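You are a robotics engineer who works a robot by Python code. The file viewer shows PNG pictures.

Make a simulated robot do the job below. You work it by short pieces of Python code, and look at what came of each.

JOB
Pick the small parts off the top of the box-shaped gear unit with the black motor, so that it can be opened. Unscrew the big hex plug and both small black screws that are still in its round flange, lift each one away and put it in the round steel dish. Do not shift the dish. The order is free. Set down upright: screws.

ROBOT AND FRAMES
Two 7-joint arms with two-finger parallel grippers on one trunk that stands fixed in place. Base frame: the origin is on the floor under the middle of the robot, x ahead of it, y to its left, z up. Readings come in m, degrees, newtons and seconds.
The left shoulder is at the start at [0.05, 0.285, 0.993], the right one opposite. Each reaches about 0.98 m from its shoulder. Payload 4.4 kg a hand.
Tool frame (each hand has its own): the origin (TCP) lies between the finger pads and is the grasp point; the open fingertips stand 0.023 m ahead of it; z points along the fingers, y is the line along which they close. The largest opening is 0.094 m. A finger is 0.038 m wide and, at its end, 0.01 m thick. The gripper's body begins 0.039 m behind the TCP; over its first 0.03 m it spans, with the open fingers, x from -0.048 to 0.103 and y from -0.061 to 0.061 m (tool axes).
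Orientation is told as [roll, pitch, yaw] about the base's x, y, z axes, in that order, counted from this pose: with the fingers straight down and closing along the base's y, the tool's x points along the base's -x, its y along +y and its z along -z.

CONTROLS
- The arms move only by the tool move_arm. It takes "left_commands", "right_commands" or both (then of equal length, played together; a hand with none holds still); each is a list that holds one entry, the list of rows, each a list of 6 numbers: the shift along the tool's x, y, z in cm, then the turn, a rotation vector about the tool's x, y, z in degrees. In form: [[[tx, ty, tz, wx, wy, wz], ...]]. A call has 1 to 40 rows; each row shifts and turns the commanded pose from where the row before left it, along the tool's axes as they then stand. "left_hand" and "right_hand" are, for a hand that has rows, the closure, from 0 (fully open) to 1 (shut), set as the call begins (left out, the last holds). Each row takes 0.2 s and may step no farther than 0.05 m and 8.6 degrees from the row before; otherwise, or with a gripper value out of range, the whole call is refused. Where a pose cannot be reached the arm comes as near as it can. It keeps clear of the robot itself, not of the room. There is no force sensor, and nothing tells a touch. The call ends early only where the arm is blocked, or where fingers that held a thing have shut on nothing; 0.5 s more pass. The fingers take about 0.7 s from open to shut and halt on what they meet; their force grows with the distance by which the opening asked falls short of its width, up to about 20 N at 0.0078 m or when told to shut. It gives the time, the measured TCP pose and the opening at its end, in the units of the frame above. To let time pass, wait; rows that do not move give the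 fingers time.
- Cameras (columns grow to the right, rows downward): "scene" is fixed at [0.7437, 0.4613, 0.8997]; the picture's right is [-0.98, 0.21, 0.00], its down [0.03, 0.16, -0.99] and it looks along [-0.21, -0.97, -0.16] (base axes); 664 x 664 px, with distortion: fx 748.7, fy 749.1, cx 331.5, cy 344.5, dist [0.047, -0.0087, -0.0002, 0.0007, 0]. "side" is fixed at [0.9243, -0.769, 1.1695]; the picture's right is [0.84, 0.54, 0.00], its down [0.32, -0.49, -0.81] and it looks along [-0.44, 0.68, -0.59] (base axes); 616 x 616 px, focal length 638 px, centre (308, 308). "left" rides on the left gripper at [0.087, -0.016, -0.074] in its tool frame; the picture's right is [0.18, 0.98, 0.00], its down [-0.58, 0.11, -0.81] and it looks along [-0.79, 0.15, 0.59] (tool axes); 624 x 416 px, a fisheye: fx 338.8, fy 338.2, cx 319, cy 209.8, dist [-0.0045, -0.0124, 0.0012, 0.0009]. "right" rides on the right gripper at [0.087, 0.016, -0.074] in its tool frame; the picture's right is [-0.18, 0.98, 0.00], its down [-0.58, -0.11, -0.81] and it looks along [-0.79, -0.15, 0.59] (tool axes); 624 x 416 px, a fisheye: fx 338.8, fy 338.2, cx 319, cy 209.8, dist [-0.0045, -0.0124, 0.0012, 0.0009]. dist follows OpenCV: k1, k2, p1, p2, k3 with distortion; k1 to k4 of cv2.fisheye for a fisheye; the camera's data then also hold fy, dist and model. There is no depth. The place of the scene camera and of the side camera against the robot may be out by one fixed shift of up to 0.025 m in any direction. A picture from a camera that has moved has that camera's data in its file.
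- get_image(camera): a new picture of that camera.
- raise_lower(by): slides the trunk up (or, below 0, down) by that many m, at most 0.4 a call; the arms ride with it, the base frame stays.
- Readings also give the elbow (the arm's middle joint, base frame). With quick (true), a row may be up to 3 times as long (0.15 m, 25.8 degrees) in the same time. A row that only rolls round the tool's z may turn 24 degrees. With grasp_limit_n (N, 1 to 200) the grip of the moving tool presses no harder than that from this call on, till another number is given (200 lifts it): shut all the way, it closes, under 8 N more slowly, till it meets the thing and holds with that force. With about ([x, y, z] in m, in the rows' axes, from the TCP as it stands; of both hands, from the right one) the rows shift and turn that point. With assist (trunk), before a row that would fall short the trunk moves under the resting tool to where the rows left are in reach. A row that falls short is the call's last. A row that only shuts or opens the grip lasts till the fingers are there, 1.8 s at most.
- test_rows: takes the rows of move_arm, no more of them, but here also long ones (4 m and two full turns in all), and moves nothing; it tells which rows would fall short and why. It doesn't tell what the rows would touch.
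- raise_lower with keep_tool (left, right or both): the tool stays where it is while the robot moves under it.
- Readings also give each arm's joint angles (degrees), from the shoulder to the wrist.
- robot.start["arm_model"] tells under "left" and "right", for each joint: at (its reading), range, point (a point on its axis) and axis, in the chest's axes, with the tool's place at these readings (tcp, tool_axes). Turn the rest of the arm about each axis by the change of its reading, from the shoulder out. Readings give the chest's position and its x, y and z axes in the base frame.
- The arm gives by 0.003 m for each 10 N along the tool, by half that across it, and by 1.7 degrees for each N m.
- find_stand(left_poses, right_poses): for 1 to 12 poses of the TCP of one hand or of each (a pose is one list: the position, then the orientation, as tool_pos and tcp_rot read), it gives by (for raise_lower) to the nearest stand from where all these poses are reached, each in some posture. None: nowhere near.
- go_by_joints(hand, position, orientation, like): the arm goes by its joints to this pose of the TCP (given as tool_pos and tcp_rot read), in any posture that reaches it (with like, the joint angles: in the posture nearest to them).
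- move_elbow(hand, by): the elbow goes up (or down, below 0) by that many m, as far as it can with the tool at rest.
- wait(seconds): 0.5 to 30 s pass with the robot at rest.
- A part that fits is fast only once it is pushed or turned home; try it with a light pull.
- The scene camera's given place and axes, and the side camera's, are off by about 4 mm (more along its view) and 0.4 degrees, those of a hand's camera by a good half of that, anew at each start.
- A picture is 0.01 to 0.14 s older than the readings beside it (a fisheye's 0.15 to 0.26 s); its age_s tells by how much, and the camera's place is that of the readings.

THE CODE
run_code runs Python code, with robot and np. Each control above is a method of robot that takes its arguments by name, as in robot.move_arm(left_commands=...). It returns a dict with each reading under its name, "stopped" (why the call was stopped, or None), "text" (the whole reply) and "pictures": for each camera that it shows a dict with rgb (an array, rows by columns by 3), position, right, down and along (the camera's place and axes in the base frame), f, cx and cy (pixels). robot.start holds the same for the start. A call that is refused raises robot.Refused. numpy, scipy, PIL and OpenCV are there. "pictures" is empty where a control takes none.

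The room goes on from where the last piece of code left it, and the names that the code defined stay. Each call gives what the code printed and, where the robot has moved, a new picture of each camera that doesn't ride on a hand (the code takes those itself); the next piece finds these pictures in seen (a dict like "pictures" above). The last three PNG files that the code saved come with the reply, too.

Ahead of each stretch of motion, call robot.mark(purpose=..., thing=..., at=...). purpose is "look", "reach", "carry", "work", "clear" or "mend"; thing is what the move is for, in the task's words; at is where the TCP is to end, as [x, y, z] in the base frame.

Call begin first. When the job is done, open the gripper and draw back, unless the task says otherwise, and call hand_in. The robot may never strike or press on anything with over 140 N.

Request:
begin()

```text
The code runs in /workdir/runs/start0.
time: 0.0
left_tool_pos: [0.4312, -0.0316, 0.8499]
left_tcp_rot: [0.1, 0.0, -0.1]
left_grip_width: 0.0943
left_joint angles: [68.4, 9.0, -66.7, 111.2, 75.6, -115.2, 94.6]
left_elbow: [0.4405, 0.3343, 0.8474]
right_tool_pos: [0.4103, -0.4227, 0.9247]
right_tcp_rot: [0.0, 0.0, 0.1]
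right_grip_width: 0.0941
right_joint angles: [46.8, 72.8, -25.3, 127.8, 94.6, -115.2, 49.1]
right_elbow: [0.1592, -0.6857, 0.9146]
trunk travel left (down, up): [-0.072, 0.491]
chest position: [0.0001, 0.0004, 0.9935]
chest axes: [[1.0, 0.0, 0.0], [0.0, 1.0, 0.0], [0.0, 0.0, 1.0]]
at 0 s; pictures: scene, side
```

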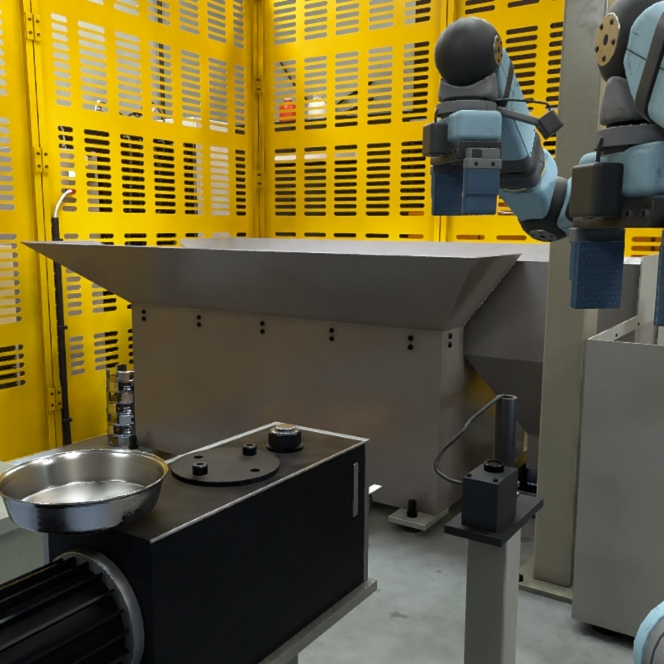

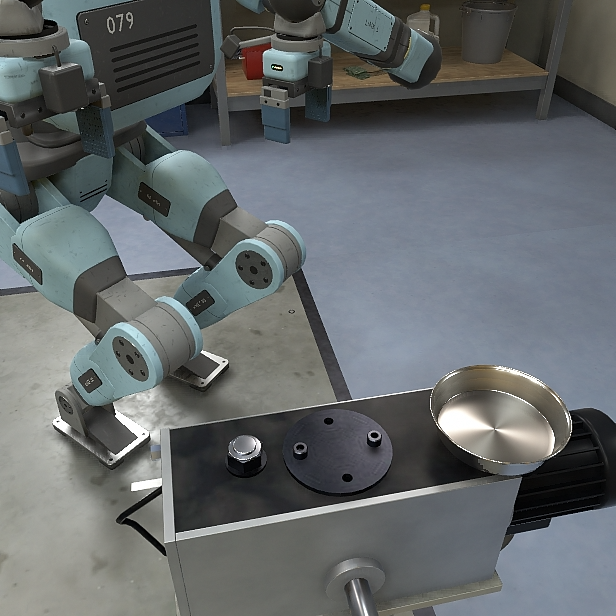

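```python
import numpy as np, cv2, json
from PIL import Image
print(robot.start.keys())
print(robot.start['arm_model'])
P={}
for c in ['scene','side','left','right']:
    r=robot.get_image(camera=c)
    P[c]=r['pictures'][c]
    print(c,{k:v for k,v in P[c].items() if k!='rgb'})
def crop(p,x0,y0,x1,y1,s,name):
    im=Image.fromarray(p['rgb'][y0:y1,x0:x1]).resize(((x1-x0)*s,(y1-y0)*s),Image.BICUBIC); im.save(name)
crop(P['scene'],150,400,390,520,5,'a.png')
crop(P['side'],200,390,420,510,5,'b.png')
Image.fromarray(np.vstack([P['left']['rgb'],P['right']['rgb']])).save('c.png')
```

```text
dict_keys(['stopped', 'text', 'time', 'left_tool_pos', 'left_tcp_rot', 'left_grip_width', 'left_joint angles', 'left_elbow', 'right_tool_pos', 'right_tcp_rot', 'right_grip_width', 'right_joint angles', 'right_elbow', 'trunk travel left (down, up)', 'chest position', 'chest axes', 'pictures', 'arm_model'])
{'left': {'at': [68.4, 8.99, -66.7, 111.24, 75.62, -115.17, 94.61], 'range': [[-66.0, 170.0], [-23.0, 147.0], [-147.0, 147.0], [2.0, 144.0], [-164.0, 164.0], [-115.0, 115.0], [-172.0, 172.0]], 'point': [[0.05, 0.2094, 0.0], [0.05, 0.285, 0.0], [0.1657, 0.3047, -0.0458], [0.4413, 0.3325, -0.1464], [0.4511, 0.2133, -0.0965], [0.4314, -0.0321, 0.0192], [0.4314, -0.0321, -0.0358]], 'axis': [[0.0, -1.0, 0.0], [0.3681, 0.0, 0.9298], [-0.9184, -0.1562, 0.3636], [-0.2806, -0.3906, -0.8767], [0.0727, 0.9022, -0.4252], [-0.9968, 0.0803, 0.0], [0.0, 0.0, 1.0]], 'slides': [False, False, False, False, False, False, False], 'tcp': [0.4314, -0.032, -0.1428], 'tool_axes': [[-1.0, -0.0001, 0.0], [-0.0001, 1.0, 0.0], [0.0, 0.0, -1.0]]}, 'right': {'at': [46.84, 72.8, -25.27, 127.8, 94.64, -115.17, 49.12], 'range': [[-66.0, 170.0], [-23.0, 147.0], [-147.0, 147.0], [2.0, 144.0], [-164.0, 164.0], [-115.0, 115.0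], [-172.0, 172.0]], 'point': [[0.05, -0.2094, 0.0], [0.05, -0.285, 0.0], [0.0772, -0.4054, -0.0255], [0.1589, -0.6837, -0.0773], [0.2493, -0.6095, -0.0215], [0.4102, -0.4232, 0.0941], [0.4102, -0.4232, 0.0391]], 'axis': [[0.0, -1.0, 0.0], [-0.684, 0.0, -0.7295], [0.2157, -0.9553, -0.2022], [-0.3383, -0.2674, 0.9023], [0.5916, 0.6852, 0.4249], [0.7568, -0.6537, 0.0004], [0.0, -0.0006, -1.0]], 'slides': [False, False, False, False, False, False, False], 'tcp': [0.4102, -0.4233, -0.0679], 'tool_axes': [[-1.0, -0.001, 0.0], [-0.001, 1.0, -0.0006], [0.0, -0.0006, -1.0]]}}
scene {'position': array([0.7437, 0.4613, 0.8997]), 'right': array([-0.9779,  0.209 ,  0.    ]), 'down': array([ 0.0337,  0.1578, -0.9869]), 'along': array([-0.2063, -0.9651, -0.1614]), 'f': 748.7, 'cx': 331.5, 'cy': 344.5, 'fy': 749.1, 'dist': array([ 0.047 , -0.0087, -0.0002,  0.0007,  0.    ]), 'model': 'radial', 'age_s': 0.108}
side {'position': array([ 0.9243, -0.769 ,  1.1695]), 'right': array([0.8396, 0.5432, 0.    ]), 'down': array([ 0.3184, -0.4921, -0.8102]), 'along': array([-0.4401,  0.6802, -0.5862]), 'f': 637.8, 'cx': 308.0, 'cy': 308.0, 'age_s': 0.094}
left {'position': array([ 0.3437, -0.0484,  0.9227]), 'right': array([-0.1843,  0.9829,  0.0014]), 'down': array([0.5814, 0.1078, 0.8065]), 'along': array([ 0.7925,  0.1494, -0.5913]), 'f': 338.8, 'cx': 319.0, 'cy': 209.8, 'fy': 338.2, 'dist': array([-0.0045, -0.0124,  0.0012,  0.0009]), 'model': 'fisheye', 'age_s': 0.208}
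right {'position': array([ 0.3237, -0.4063,  0.9986]), 'right': array([1.831e-01, 9.831e-01, 6.000e-04]), 'down': array([ 0.5808, -0.1086,  0.8068]), 'along': array([ 0.7932, -0.1474, -0.5909]), 'f': 338.8, 'cx': 319.0, 'cy': 209.8, 'fy': 338.2, 'dist': array([-0.0045, -0.0124,  0.0012,  0.0009]), 'model': 'fisheye', 'age_s': 0.252}
at 0 s; pictures: a.png, b.png, c.png
```

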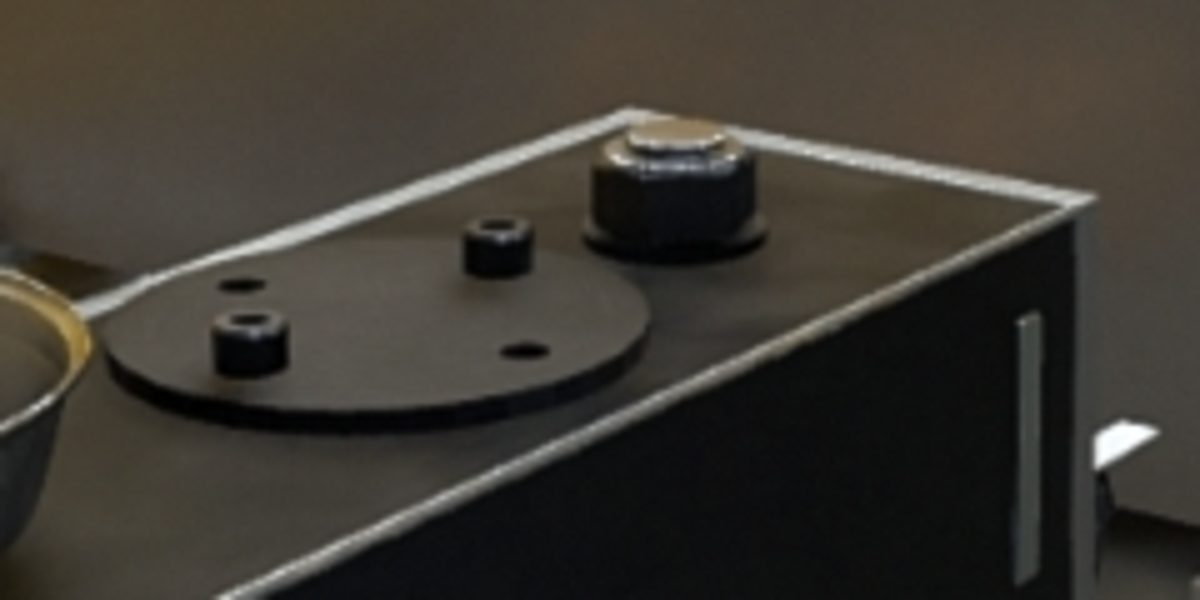

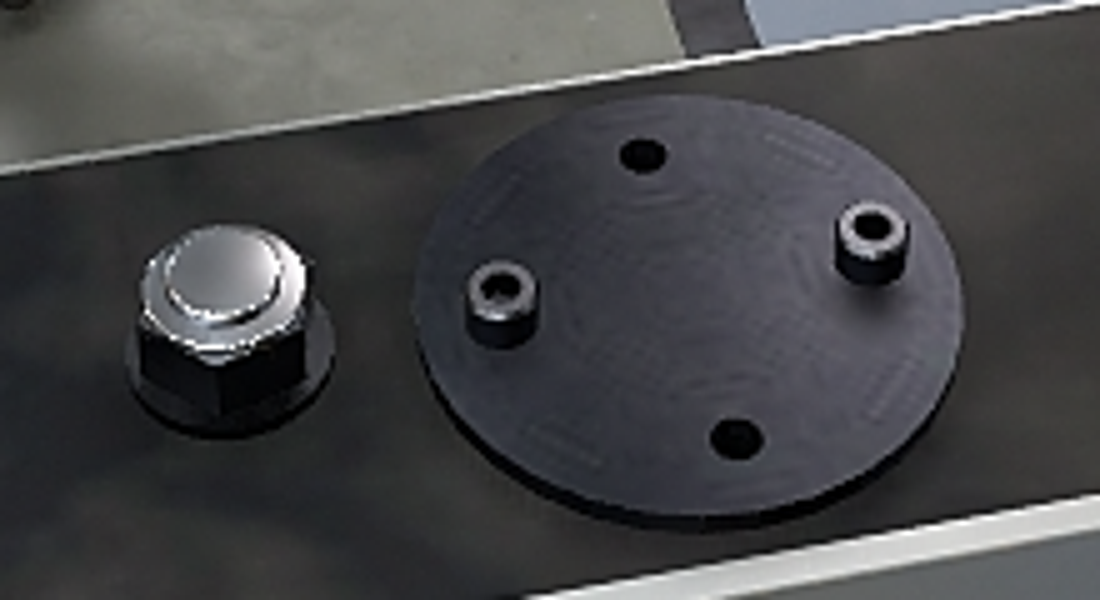

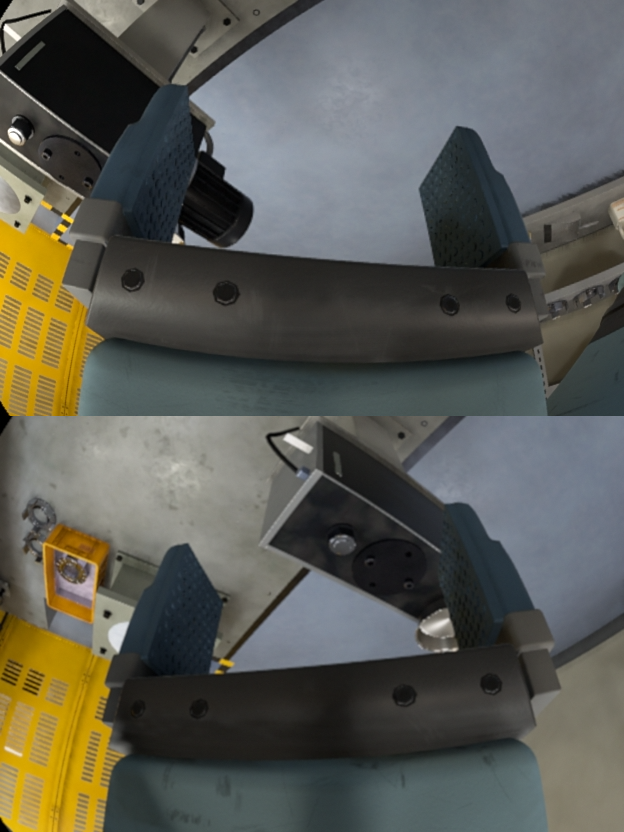

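```python
from scipy.spatial.transform import Rotation as Rot
from scipy.optimize import least_squares
def KD(p):
    K=np.array([[p['f'],0,p['cx']],[0,p.get('fy',p['f']),p['cy']],[0,0,1.]])
    return K,np.array(p.get('dist',np.zeros(5)),float)
def Rc(p): 
    M=np.array([p['right'],p['down'],p['along']]).T
    u,s,vt=np.linalg.svd(M); return u@vt
def ray(p,uv):
    K,D=KD(p); a=np.array(uv,float).reshape(1,1,2)
    n=cv2.fisheye.undistortPoints(a,K,D) if p.get('model')=='fisheye' else cv2.undistortPoints(a,K,D)
    d=Rc(p)@np.array([n[0,0,0],n[0,0,1],1]); return np.array(p['position'],float),d/np.linalg.norm(d)
def proj(p,X):
    K,D=KD(p); X=np.atleast_2d(X).astype(float); c=(X-p['position'])@Rc(p)
    if p.get('model')=='fisheye': uv=cv2.fisheye.projectPoints(c.reshape(-1,1,3),np.zeros(3),np.zeros(3),K,D)[0]
    else: uv=cv2.projectPoints(c.reshape(-1,1,3),np.zeros(3),np.zeros(3),K,D)[0]
    return uv.reshape(-1,2)
def tri(obs):
    A=np.zeros((3,3));b=np.zeros(3);rs=[ray(p,uv) for p,uv in obs]
    for o,d in rs:
        M=np.eye(3)-np.outer(d,d);A+=M;b+=M@o
    X=np.linalg.solve(A,b)
    return X,[round(1000*np.linalg.norm(np.cross(X-o,d)),1) for o,d in rs]
def onz(p,uv,z):
    o,d=ray(p,uv); return o+d*(z-o[2])/d[2]
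def crop(p,x0,y0,x1,y1,s,name,gamma=1.0,pts=None):
    a=p['rgb'][y0:y1,x0:x1]
    a=(255*(a/255.)**gamma).astype(np.uint8)
    a=cv2.resize(a,None,fx=s,fy=s,interpolation=cv2.INTER_CUBIC)
    if pts is not None:
        for u,v in pts:
            cv2.circle(a,(int(round((u-x0+.5)*s-.5)),int(round((v-y0+.5)*s-.5))),1,(255,0,0),-1)
    Image.fromarray(a).save(name)
def un(x,y,x0,y0,s): return ((x+.5)/s-.5+x0,(y+.5)/s-.5+y0)
crop(P['left'],0,95,120,215,8,'a.png',.7)
crop(P['right'],310,90,470,250,6,'b.png',.7)
sc={'plug':un(678,133,150,400,5),'s1':un(498,225,150,400,5),'s2':un(250,319,150,400,5),'h1':un(241,286,150,400,5),'h2':un(525,351,150,400,5)}
sd={'plug':un(222,268,200,390,5),'s1':un(502,285,200,390,5),'s2':un(871,225,200,390,5),'h1':un(736,439,200,390,5),'h2':un(642,156,200,390,5)}
for k in sc: print(k,tri([(P['scene'],sc[k]),(P['side'],sd[k])]))
```

```text
plug (array([ 0.61399664, -0.41476034,  0.65452357]), [np.float64(0.1), np.float64(0.1)])
s1 (array([ 0.66171791, -0.37913361,  0.6449268 ]), [np.float64(0.1), np.float64(0.1)])
s2 (array([ 0.72052793, -0.32086963,  0.64531242]), [np.float64(0.1), np.float64(0.1)])
h1 (array([ 0.72070175, -0.37975259,  0.63410013]), [np.float64(0.2), np.float64(0.2)])
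h2 (array([ 0.66190796, -0.32099923,  0.63394844]), [np.float64(0.0), np.float64(0.0)])
at 0 s; pictures: a.png, b.png
```

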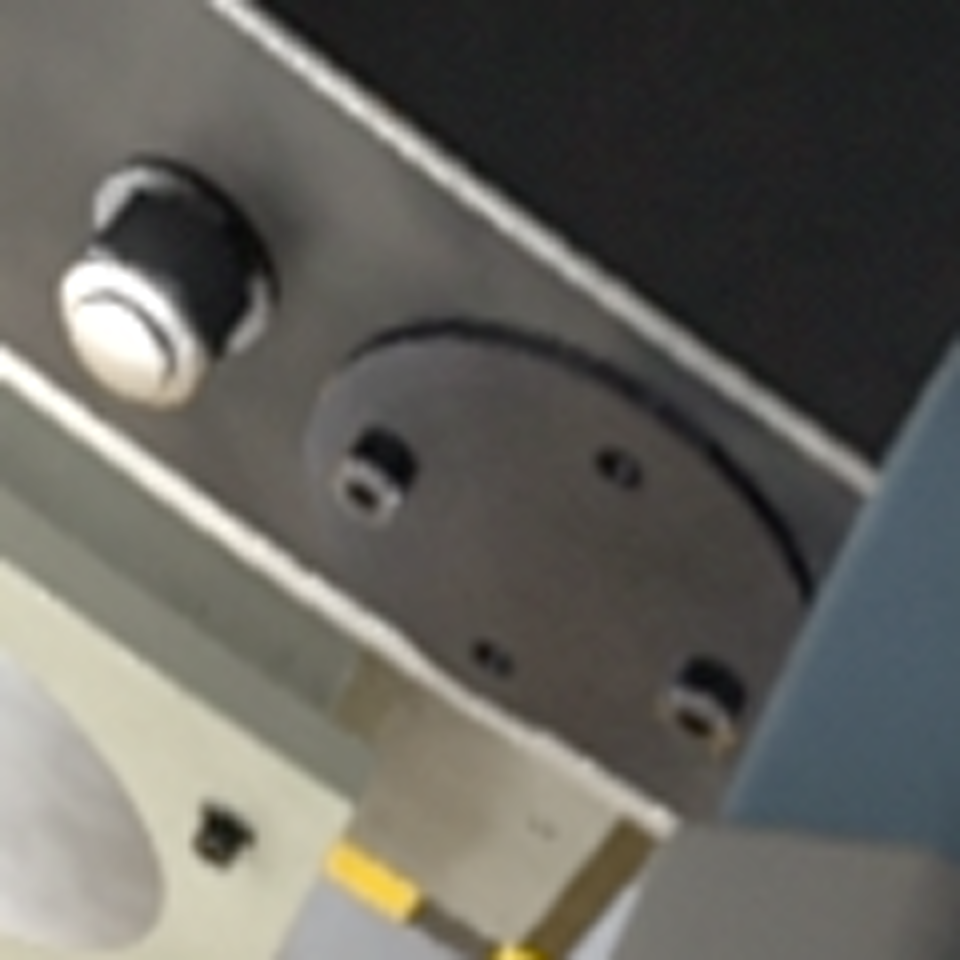

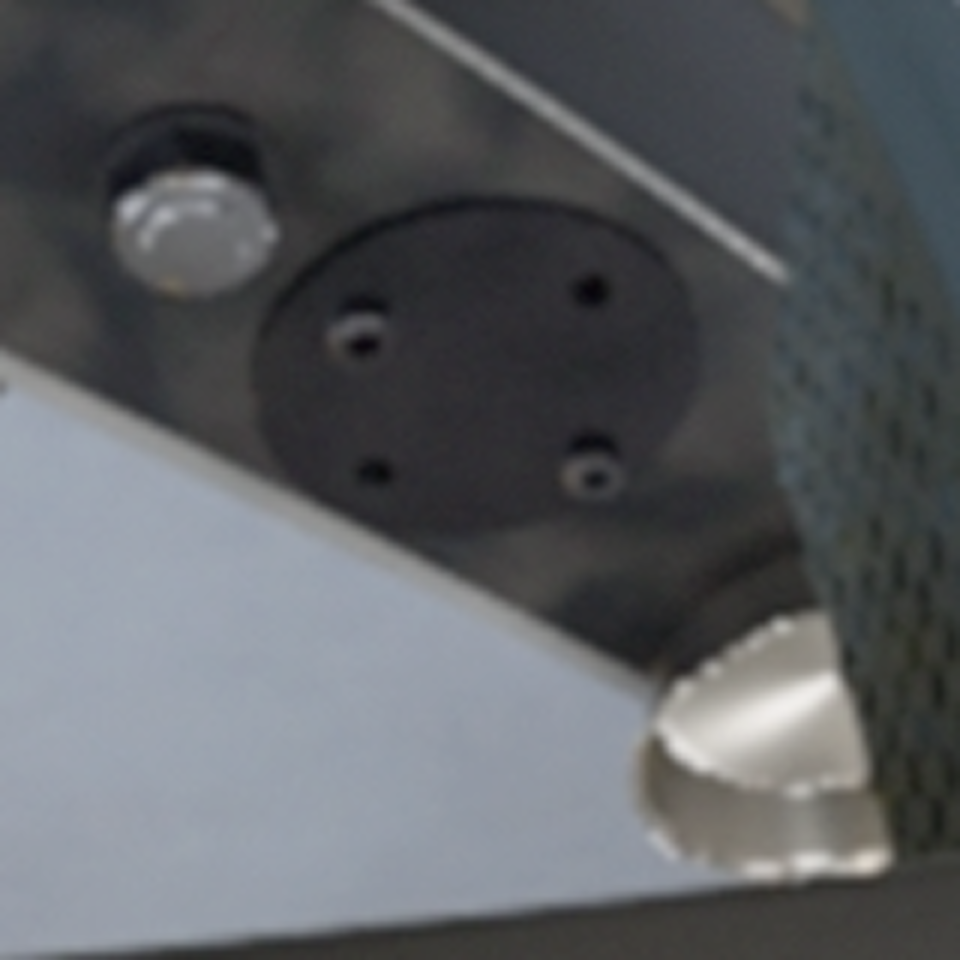

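```python
lf={'plug':un(118,346,0,95,8),'s1':un(365,492,0,95,8),'s2':un(692,721,0,95,8),'h1':un(492,658,0,95,8),'h2':un(618,468,0,95,8)}
rt={'plug':un(194,244,310,90,6),'s1':un(361,340,310,90,6),'s2':un(593,476,310,90,6),'h1':un(375,472,310,90,6),'h2':un(590,289,310,90,6)}
for k in sc:
    a,_=tri([(P['scene'],sc[k]),(P['side'],sd[k])]); b,e=tri([(P['left'],lf[k]),(P['right'],rt[k])])
    print(k,b.round(4),e,(b-a).round(4))
crop(P['scene'],0,420,200,560,6,'a.png',.8)
crop(P['side'],415,350,595,490,6,'b.png',.8)
crop(P['side'],215,420,275,490,14,'c.png',.55)
```

```text
plug [ 0.6197 -0.4301  0.6498] [np.float64(0.2), np.float64(0.2)] [ 0.0057 -0.0153 -0.0047]
s1 [ 0.6671 -0.3949  0.6381] [np.float64(0.1), np.float64(0.1)] [ 0.0054 -0.0157 -0.0068]
s2 [ 0.7253 -0.3368  0.6386] [np.float64(0.1), np.float64(0.1)] [ 0.0048 -0.016  -0.0068]
h1 [ 0.7254 -0.3944  0.6285] [np.float64(0.1), np.float64(0.1)] [ 0.0046 -0.0146 -0.0056]
h2 [ 0.667  -0.3365  0.6285] [np.float64(0.2), np.float64(0.2)] [ 0.0051 -0.0155 -0.0055]
at 0 s; pictures: a.png, b.png, c.png
```

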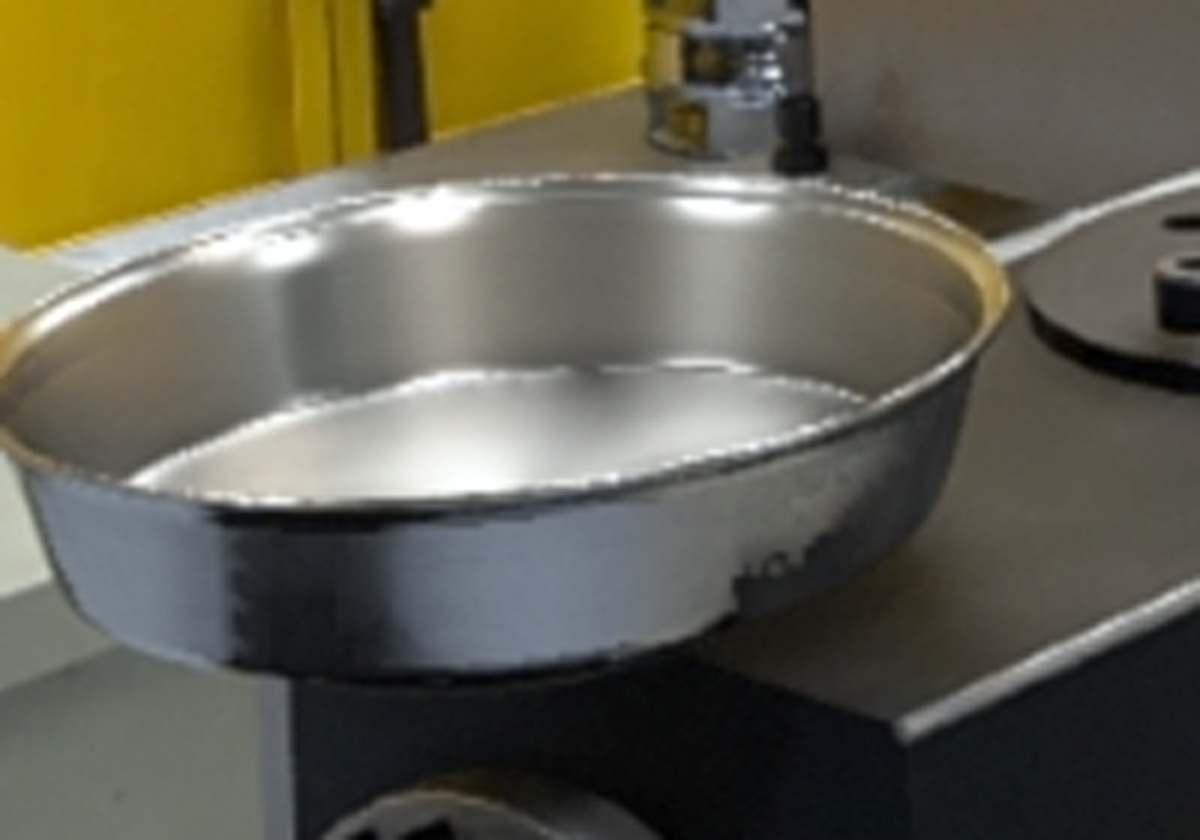

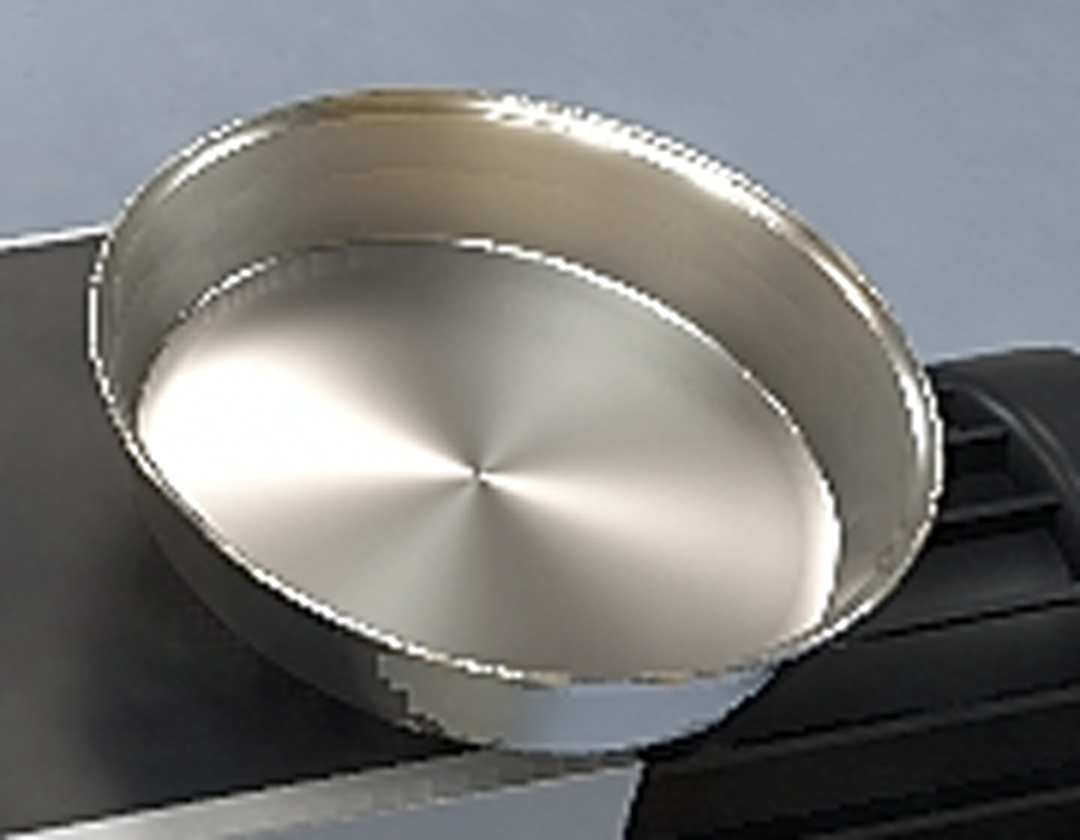

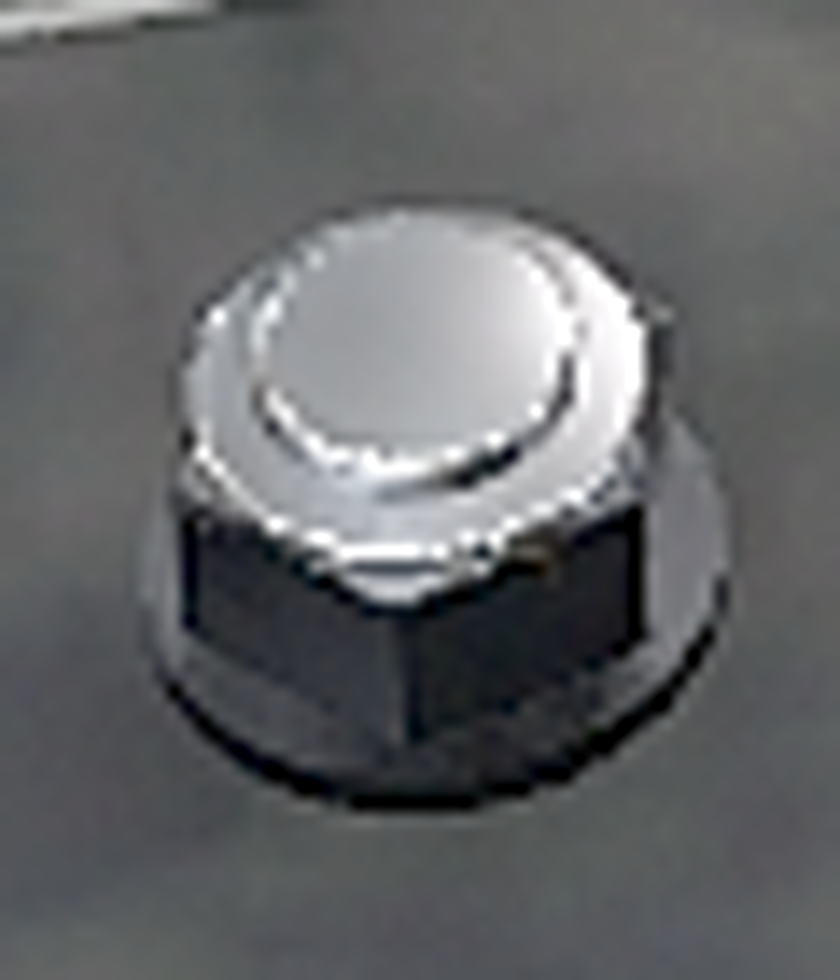

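```python
SH=np.array([0.0051,-0.0154,-0.0059])
def fx(p):
    q=dict(p); q['position']=np.array(p['position'])+SH; return q
S=fx(P['scene']);D=fx(P['side'])
def fitcirc(obs,x0):
    def f(x):
        return [np.linalg.norm(onz(p,uv,x[2])[:2]-x[:2])-x[3] for p,uv in obs]
    r=least_squares(f,x0); return r.x.round(4),np.abs(r.fun).max().round(4)
rimS=[(1014,290),(960,222),(800,182),(600,173),(400,192),(200,238),(50,300),(10,448),(200,502),(400,508),(600,487),(800,440),(950,375)]
rimD=[(88,310),(120,212),(220,130),(400,88),(600,115),(780,205),(900,335),(945,450),(900,580),(780,660),(600,688),(400,650),(250,572),(130,452)]
print('rim',fitcirc([(S,un(*u,0,420,6)) for u in rimS]+[(D,un(*u,415,350,6)) for u in rimD],[.83,-.25,.66,.07]))
flS=[(135,482),(300,407),(470,374),(700,364),(860,400)]
flD=[(140,420),(200,305),(300,250),(470,243),(600,275),(750,375),(835,500),(828,600)]
print('floor',fitcirc([(S,un(*u,0,420,6)) for u in flS]+[(D,un(*u,415,350,6)) for u in flD],[.83,-.25,.63,.06]))
c1=tri([(S,un(632,108,150,400,5)),(D,(166,543))]);c2=tri([(S,un(1097,197,150,400,5)),(D,(161,429))])
c3=tri([(S,un(262,680,0,420,6)),(D,un(640,762,415,350,6))])
print(c1,c2,c3)
for z in [.622,.624,.626]:
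    print(z,onz(D,un(478,476,415,350,6),z),onz(S,un(900,735,0,420,6),z),onz(D,un(640,762,415,350,6),z))
# hex
pc=tri([(S,sc['plug']),(D,sd['plug'])])[0];print(pc)
for z in [.624,.626,.628]:
    for u in [(184,626),(410,745),(644,640)]:
        q=onz(D,un(*u,215,420,14),z)-pc; print(z,round(np.hypot(*q[:2]),4),round(np.degrees(np.arctan2(q[1],q[0])),1))
for z in [.640,.642,.644]:
    for u in [(180,505),(402,612),(642,497)]:
        q=onz(D,un(*u,215,420,14),z)-pc; print(z,round(np.hypot(*q[:2]),4),round(np.degrees(np.arctan2(q[1],q[0])),1))
for k,w in [('s1',70/5),('s2',78/5)]:
    X=tri([(S,sc[k]),(D,sd[k])])[0]; print(k,X,w/S['f']*((X-S['position'])@S['along']))
```

```text
rim (array([ 0.8327, -0.2519,  0.6649,  0.0759]), np.float64(0.0018))
floor (array([ 0.8338, -0.2512,  0.6365,  0.0629]), np.float64(0.0015))
(array([ 0.61520548, -0.55246206,  0.62141659]), [np.float64(1.6), np.float64(1.6)]) (array([ 0.50928304, -0.44598281,  0.62118794]), [np.float64(0.1), np.float64(0.1)]) (array([ 0.87541143, -0.27195272,  0.60287098]), [np.float64(1.3), np.float64(1.3)])
0.622 [ 0.83088451 -0.23856079  0.622     ] [ 0.77401079 -0.1840904   0.622     ] [ 0.87849504 -0.28918653  0.622     ]
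0.624 [ 0.8312483  -0.24057644  0.624     ] [ 0.77382528 -0.17945471  0.624     ] [ 0.87868302 -0.29101523  0.624     ]
0.626 [ 0.83161209 -0.2425921   0.626     ] [ 0.77363977 -0.17481902  0.626     ] [ 0.878871   -0.29284394  0.626     ]
[ 0.61909664 -0.43016034  0.64862357]
0.624 0.02 -124.8
0.624 0.0191 -57.6
0.624 0.0192 5.2
0.626 0.0204 -120.1
0.626 0.0207 -56.8
0.626 0.0202 1.2
0.628 0.021 -115.5
0.628 0.0224 -56.2
0.628 0.0213 -2.4
0.64 0.0198 -118.6
0.64 0.0198 -56.4
0.64 0.0196 6.5
0.642 0.0205 -113.8
0.642 0.0215 -55.8
0.642 0.0206 2.4
0.644 0.0212 -109.4
0.644 0.0232 -55.2
0.644 0.0217 -1.3
s1 [ 0.66681791 -0.39453361  0.6390268 ] 0.016252038075947144
s2 [ 0.72562793 -0.33626963  0.63941242] 0.016683696101750377
at 0 s; pictures: none, as the robot has not moved
```

```python
R0=np.diag([-1.,1,-1])
def RT(rpy): return Rot.from_euler('xyz',rpy,degrees=True).as_matrix()@R0
def Ry(yaw): return RT([0,0,yaw])
def rows_from(p0,Ra,poses):
    rows=[];p=np.array(p0,float);R=Ra
    for q,Q in poses:
        rows.append([float(v) for v in list(100*R.T@(np.array(q)-p))+list(Rot.from_matrix(R.T@Q).as_rotvec(degrees=True))]);p=np.array(q,float);R=Q
    return [[round(v,5) for v in r] for r in rows]
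cp=np.array(robot.start['right_tool_pos']);cy=0.05
print(robot.find_stand(right_poses=[[.619,-.430,.652,0,0,0],[.725,-.336,.654,0,0,0],[.83,-.25,.67,0,0,0],[.84,-.28,.67,0,0,90],[.83,-.25,.74,0,0,0]])['text'])
for y0,y1 in [(-117,183),(-177,123),(-117,243)]:
    ps=[([.619,-.430,.72],Ry(y0/2)),([.619,-.430,.72],Ry(y0)),([.619,-.430,.652],Ry(y0))]+[([.619,-.430,.652],Ry(y)) for y in np.arange(y0+20,y1+1,20)]
    print(y0,y1,robot.test_rows(right_commands=[rows_from(cp,Ry(cy),ps)])['text'])
th=np.linspace(0,2*np.pi,120)
def circ(c,r,z): return np.c_[c[0]+r*np.cos(th),c[1]+r*np.sin(th),np.full_like(th,z)]
DC=np.array([.833,-.2518])
crop(S,0,440,200,580,6,'a.png',.45,proj(S,circ(DC,.065,.633)))
crop(P['right'],395,170,475,250,10,'b.png',.5,proj(P['right'],circ(DC,.076,.665)))
crop(P['left'],130,120,270,260,6,'c.png',.5,proj(P['left'],circ(DC,.076,.665)))
```

```text
by: None
-117 183 every row is in reach
-177 123 right hand would fall short: row 2, 3, 4 (row 2: joint 6, 7 at its end (1 is at the shoulder); short by 0.001 m and 22.0 degrees; another posture of the arm reaches the last pose; with assist the robot looks for a place from which the rows are in reach)
-117 243 right hand would fall short: row 20, 21 (row 20: joint 7 at its end (1 is at the shoulder); short by 0.0 m and 16.0 degrees; another posture of the arm reaches the last pose; with assist the robot looks for a place from which the rows are in reach)
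at 0 s; pictures: scene, side, a.png, b.png, c.png
```

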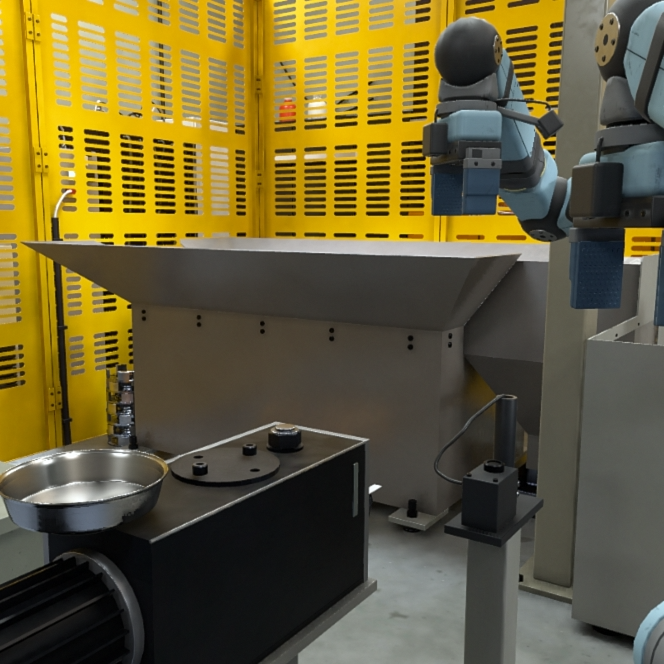

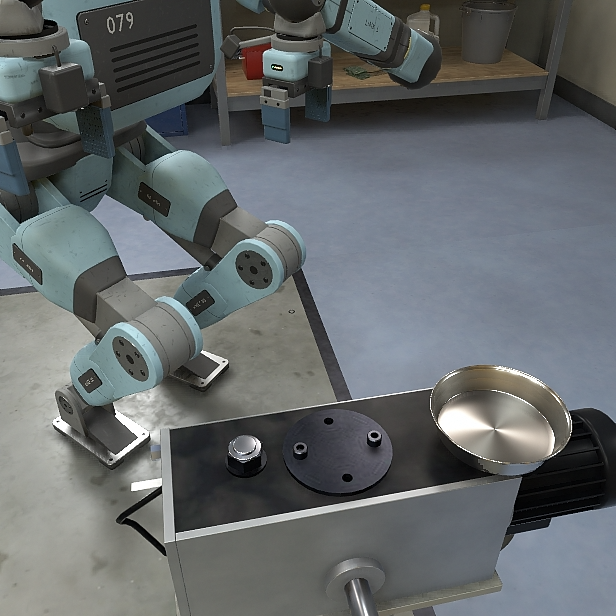

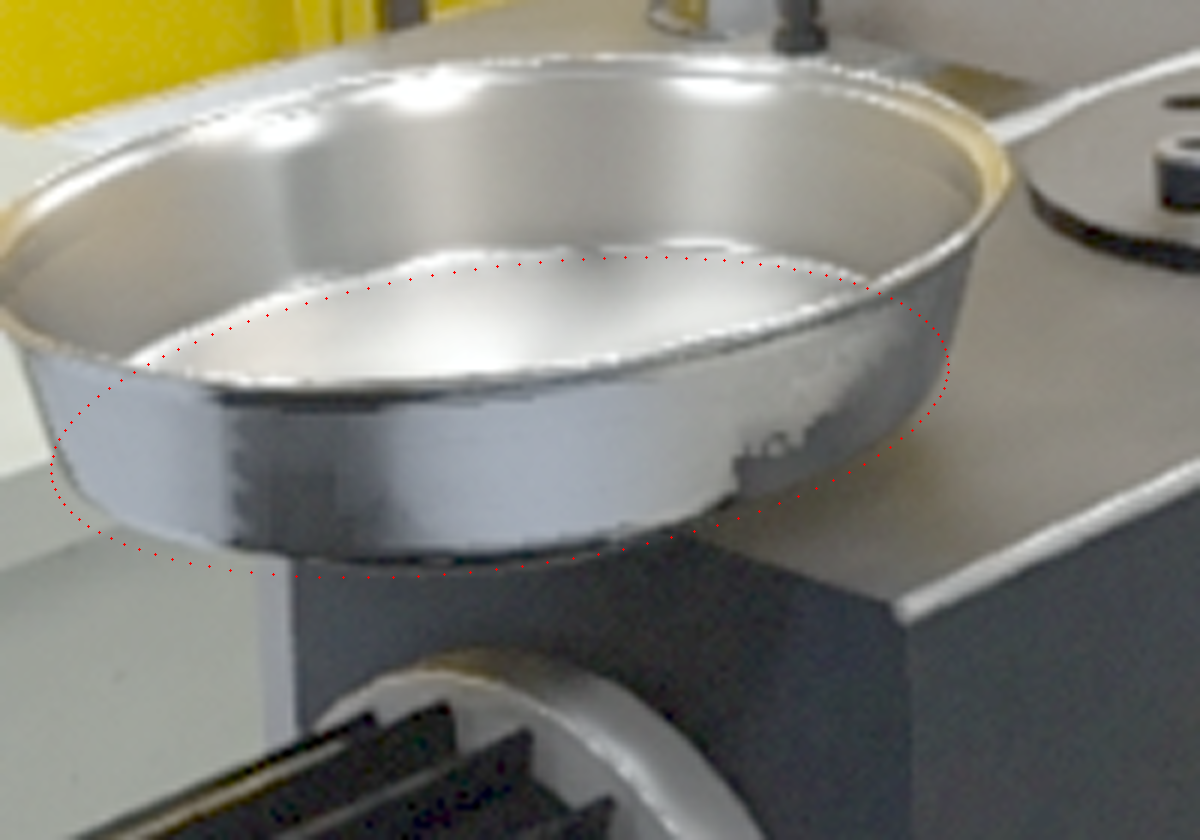

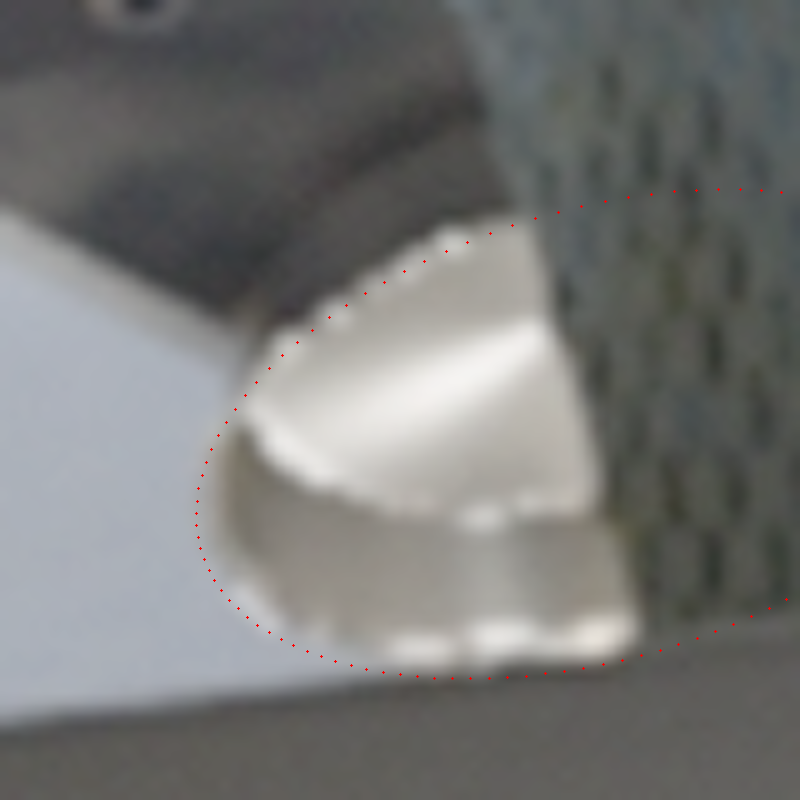

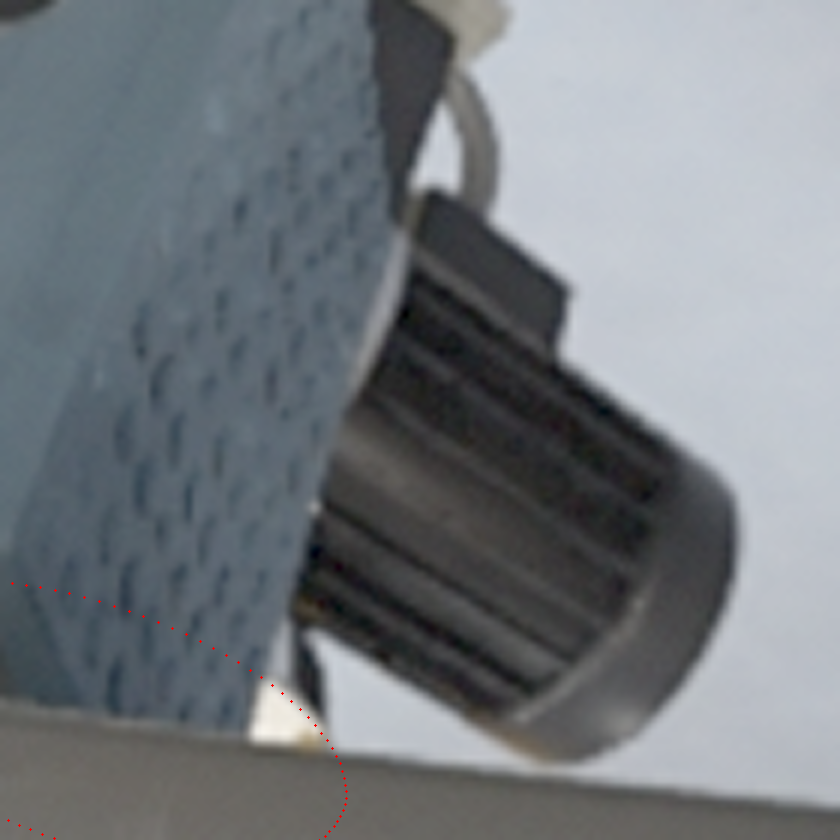

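```python
for q in [[.725,-.336,.654],[.79,-.26,.68],[.80,-.26,.68],[.81,-.26,.68],[.82,-.28,.68],[.83,-.28,.68],[.84,-.28,.68],[.80,-.26,.73],[.82,-.28,.73],[.83,-.28,.73]]:
    ps=[([.619,-.430,.72],Ry(0)),(q,Ry(30))]
    print(q,robot.find_stand(right_poses=[q+[0,0,30]])['text'],'|',robot.test_rows(right_commands=[rows_from(cp,Ry(cy),ps)])['text'])
```

```text
[0.725, -0.336, 0.654] by: 0.0 | every row is in reach
[0.79, -0.26, 0.68] by: 0.0 | every row is in reach
[0.8, -0.26, 0.68] by: 0.0 | every row is in reach
[0.81, -0.26, 0.68] by: 0.0 | every row is in reach
[0.82, -0.28, 0.68] by: None | every row is in reach
[0.83, -0.28, 0.68] by: None | every row is in reach
[0.84, -0.28, 0.68] by: None | every row is in reach
[0.8, -0.26, 0.73] by: 0.0 | every row is in reach
[0.82, -0.28, 0.73] by: 0.0 | every row is in reach
[0.83, -0.28, 0.73] by: None | every row is in reach
at 0 s; pictures: scene, side
```

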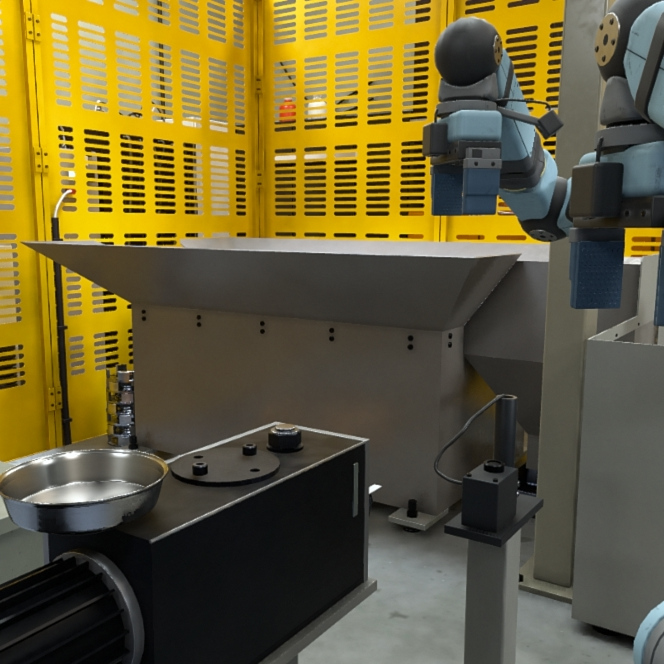

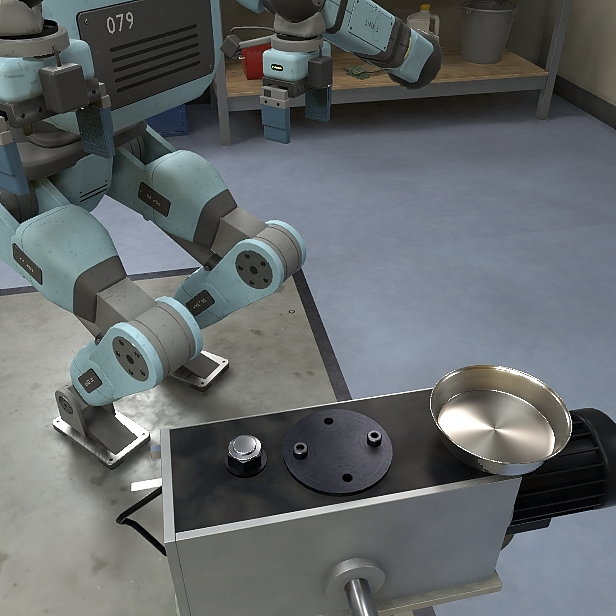

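```python
LOG=[]
def show(r):
    print('t',r['time'],'pos',r['right_tool_pos'],'rot',r['right_tcp_rot'],'w',r['right_grip_width'],'| cmd',cp.round(4),round(cy,1),'err mm',(1000*(np.array(r['right_tool_pos'])-cp)).round(1),'j',r['right_joint angles'],'chest',r['chest position'][2],'stop',r['stopped'])
def play(poses,hand=None,**kw):
    global cp,cy,last
    rows=rows_from(cp,Ry(cy),[(q,Ry(y)) for q,y in poses])
    if hand is not None: kw['right_hand']=hand
    r=robot.move_arm(right_commands=[rows],**kw)
    cp=np.array(poses[-1][0],float);cy=poses[-1][1];last=r;LOG.append((cp.copy(),cy,r));show(r);return r
def bez(ctrl,yaw,step=.035,dy=8.4,nmin=2):
    from math import comb
    C=np.array([cp]+[np.array(c,float) for c in ctrl]);m=len(C)-1
    for n in range(nmin,41):
        t=np.arange(n+1)/n; s=.55*t+.45*(3*t**2-2*t**3)
        Q=sum(comb(m,i)*(s**i*(1-s)**(m-i))[:,None]*C[i] for i in range(m+1)); Y=cy+(yaw-cy)*s
        if np.linalg.norm(np.diff(Q,axis=0),axis=1).max()<=step and np.abs(np.diff(Y)).max()<=dy: break
    return list(zip(Q[1:],Y[1:]))
def clo(w): return float(1-w/.094)
SN={}
def snap(name,cams=('right','scene','side'),n=3):
    d={}
    for c in cams:
        ps=[robot.get_image(camera=c)['pictures'][c] for i in range(n)]
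        p=dict(ps[-1]); p['rgb']=np.mean([q['rgb'] for q in ps],axis=0).round().astype(np.uint8)
        d[c]=p
    d['r']=last;d['cp']=cp.copy();d['cy']=cy;SN[name]=d;return d
PL=np.array([.6193,-.4301])
robot.mark(purpose='reach',thing='big hex plug',at=[PL[0],PL[1],.6535])
play(bez([[.60,-.43,.83],[PL[0],PL[1],.686]],-117),hand=clo(.054))
d=snap('p0')
crop(d['right'],0,0,624,416,2,'a.png',.7)
```

```text
t 4.0 pos [0.6186, -0.4303, 0.686] rot [-0.2, -0.1, -117.4] w 0.054 | cmd [ 0.6193 -0.4301  0.686 ] -117.0 err mm [-0.7 -0.2  0. ] j [48.7, 52.2, -50.5, 90.6, 66.2, -94.7, 146.1] chest 0.9933 stop None
at 4 s; pictures: scene, side, a.png
```

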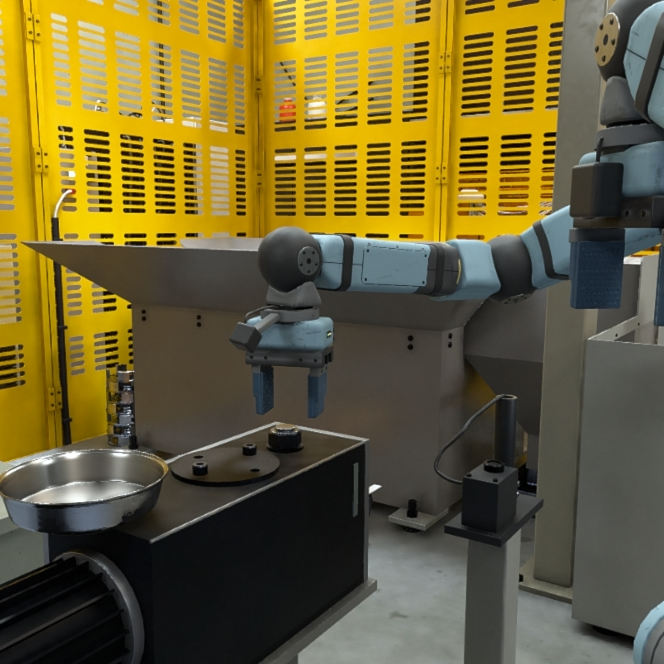

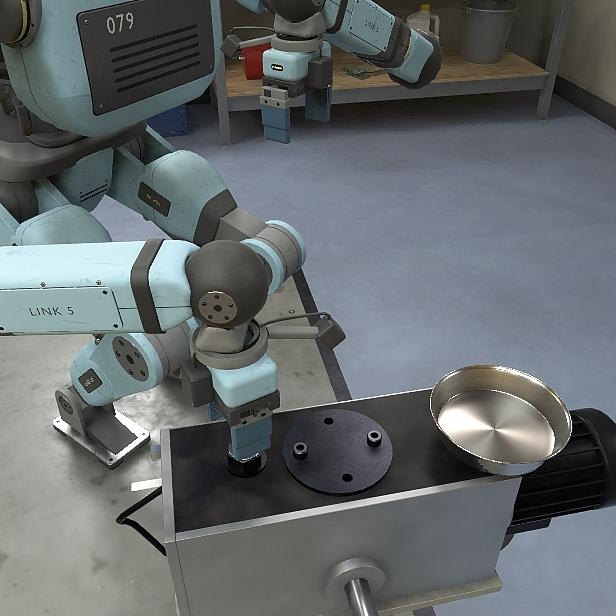

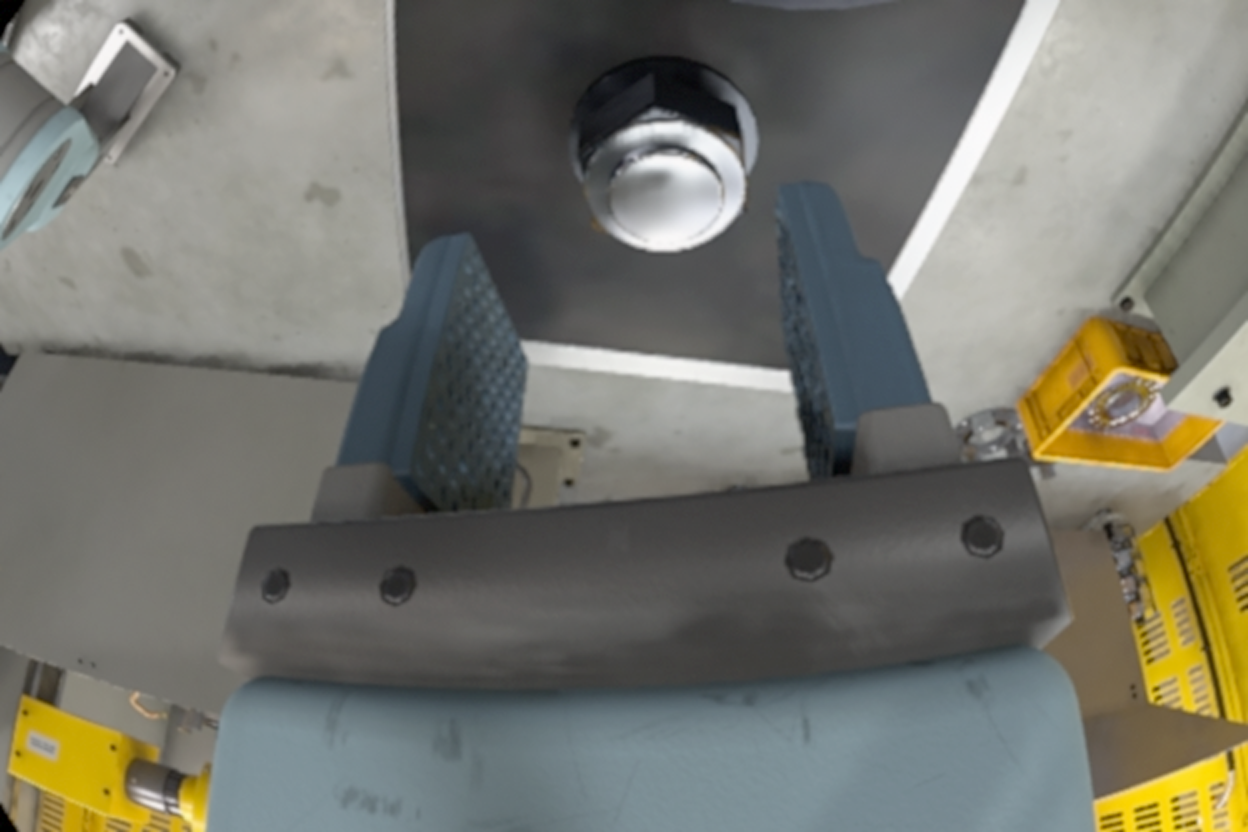

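```python
def fingers(r,w=None):
    w=r['right_grip_width'] if w is None else w
    R=RT(r['right_tcp_rot']);p=np.array(r['right_tool_pos']);pts=[]
    for s in (-1,1):
        for x in (-.019,.019):
            for z in np.linspace(0,.023,8):
                pts+= [[x,s*w/2,z],[x,s*(w/2+.01),z]]
            for y in np.linspace(0,.01,5): pts.append([x,s*(w/2+y),.023])
        for x in np.linspace(-.019,.019,13): pts+=[[x,s*w/2,.023],[x,s*(w/2+.01),.023]]
    return p+np.array(pts)@R.T
def hexa(c,a0,R,z0,z1):
    pts=[]
    for k in range(6):
        a=np.radians(a0+60*k);b=a+np.pi/3
        A=np.array(c[:2])+R*np.array([np.cos(a),np.sin(a)]);B=np.array(c[:2])+R*np.array([np.cos(b),np.sin(b)])
        for z in np.linspace(z0,z1,8): pts.append([*A,z])
        for t in np.linspace(0,1,8): pts.append([*(A+(B-A)*t),z0])
    return np.array(pts)
F=fingers(last)
M=np.vstack([F,circ(PL,.012,.6488)[::3],hexa(PL,3,.02,.6255,.641)])
crop(d['right'],190,10,450,210,5,'a.png',.7,proj(d['right'],M))
crop(fx(d['scene']),235,360,345,460,10,'b.png',.6,proj(fx(d['scene']),M))
crop(fx(d['side']),195,390,295,490,10,'c.png',.6,proj(fx(d['side']),M))
```

```text
at 4 s; pictures: a.png, b.png, c.png
```

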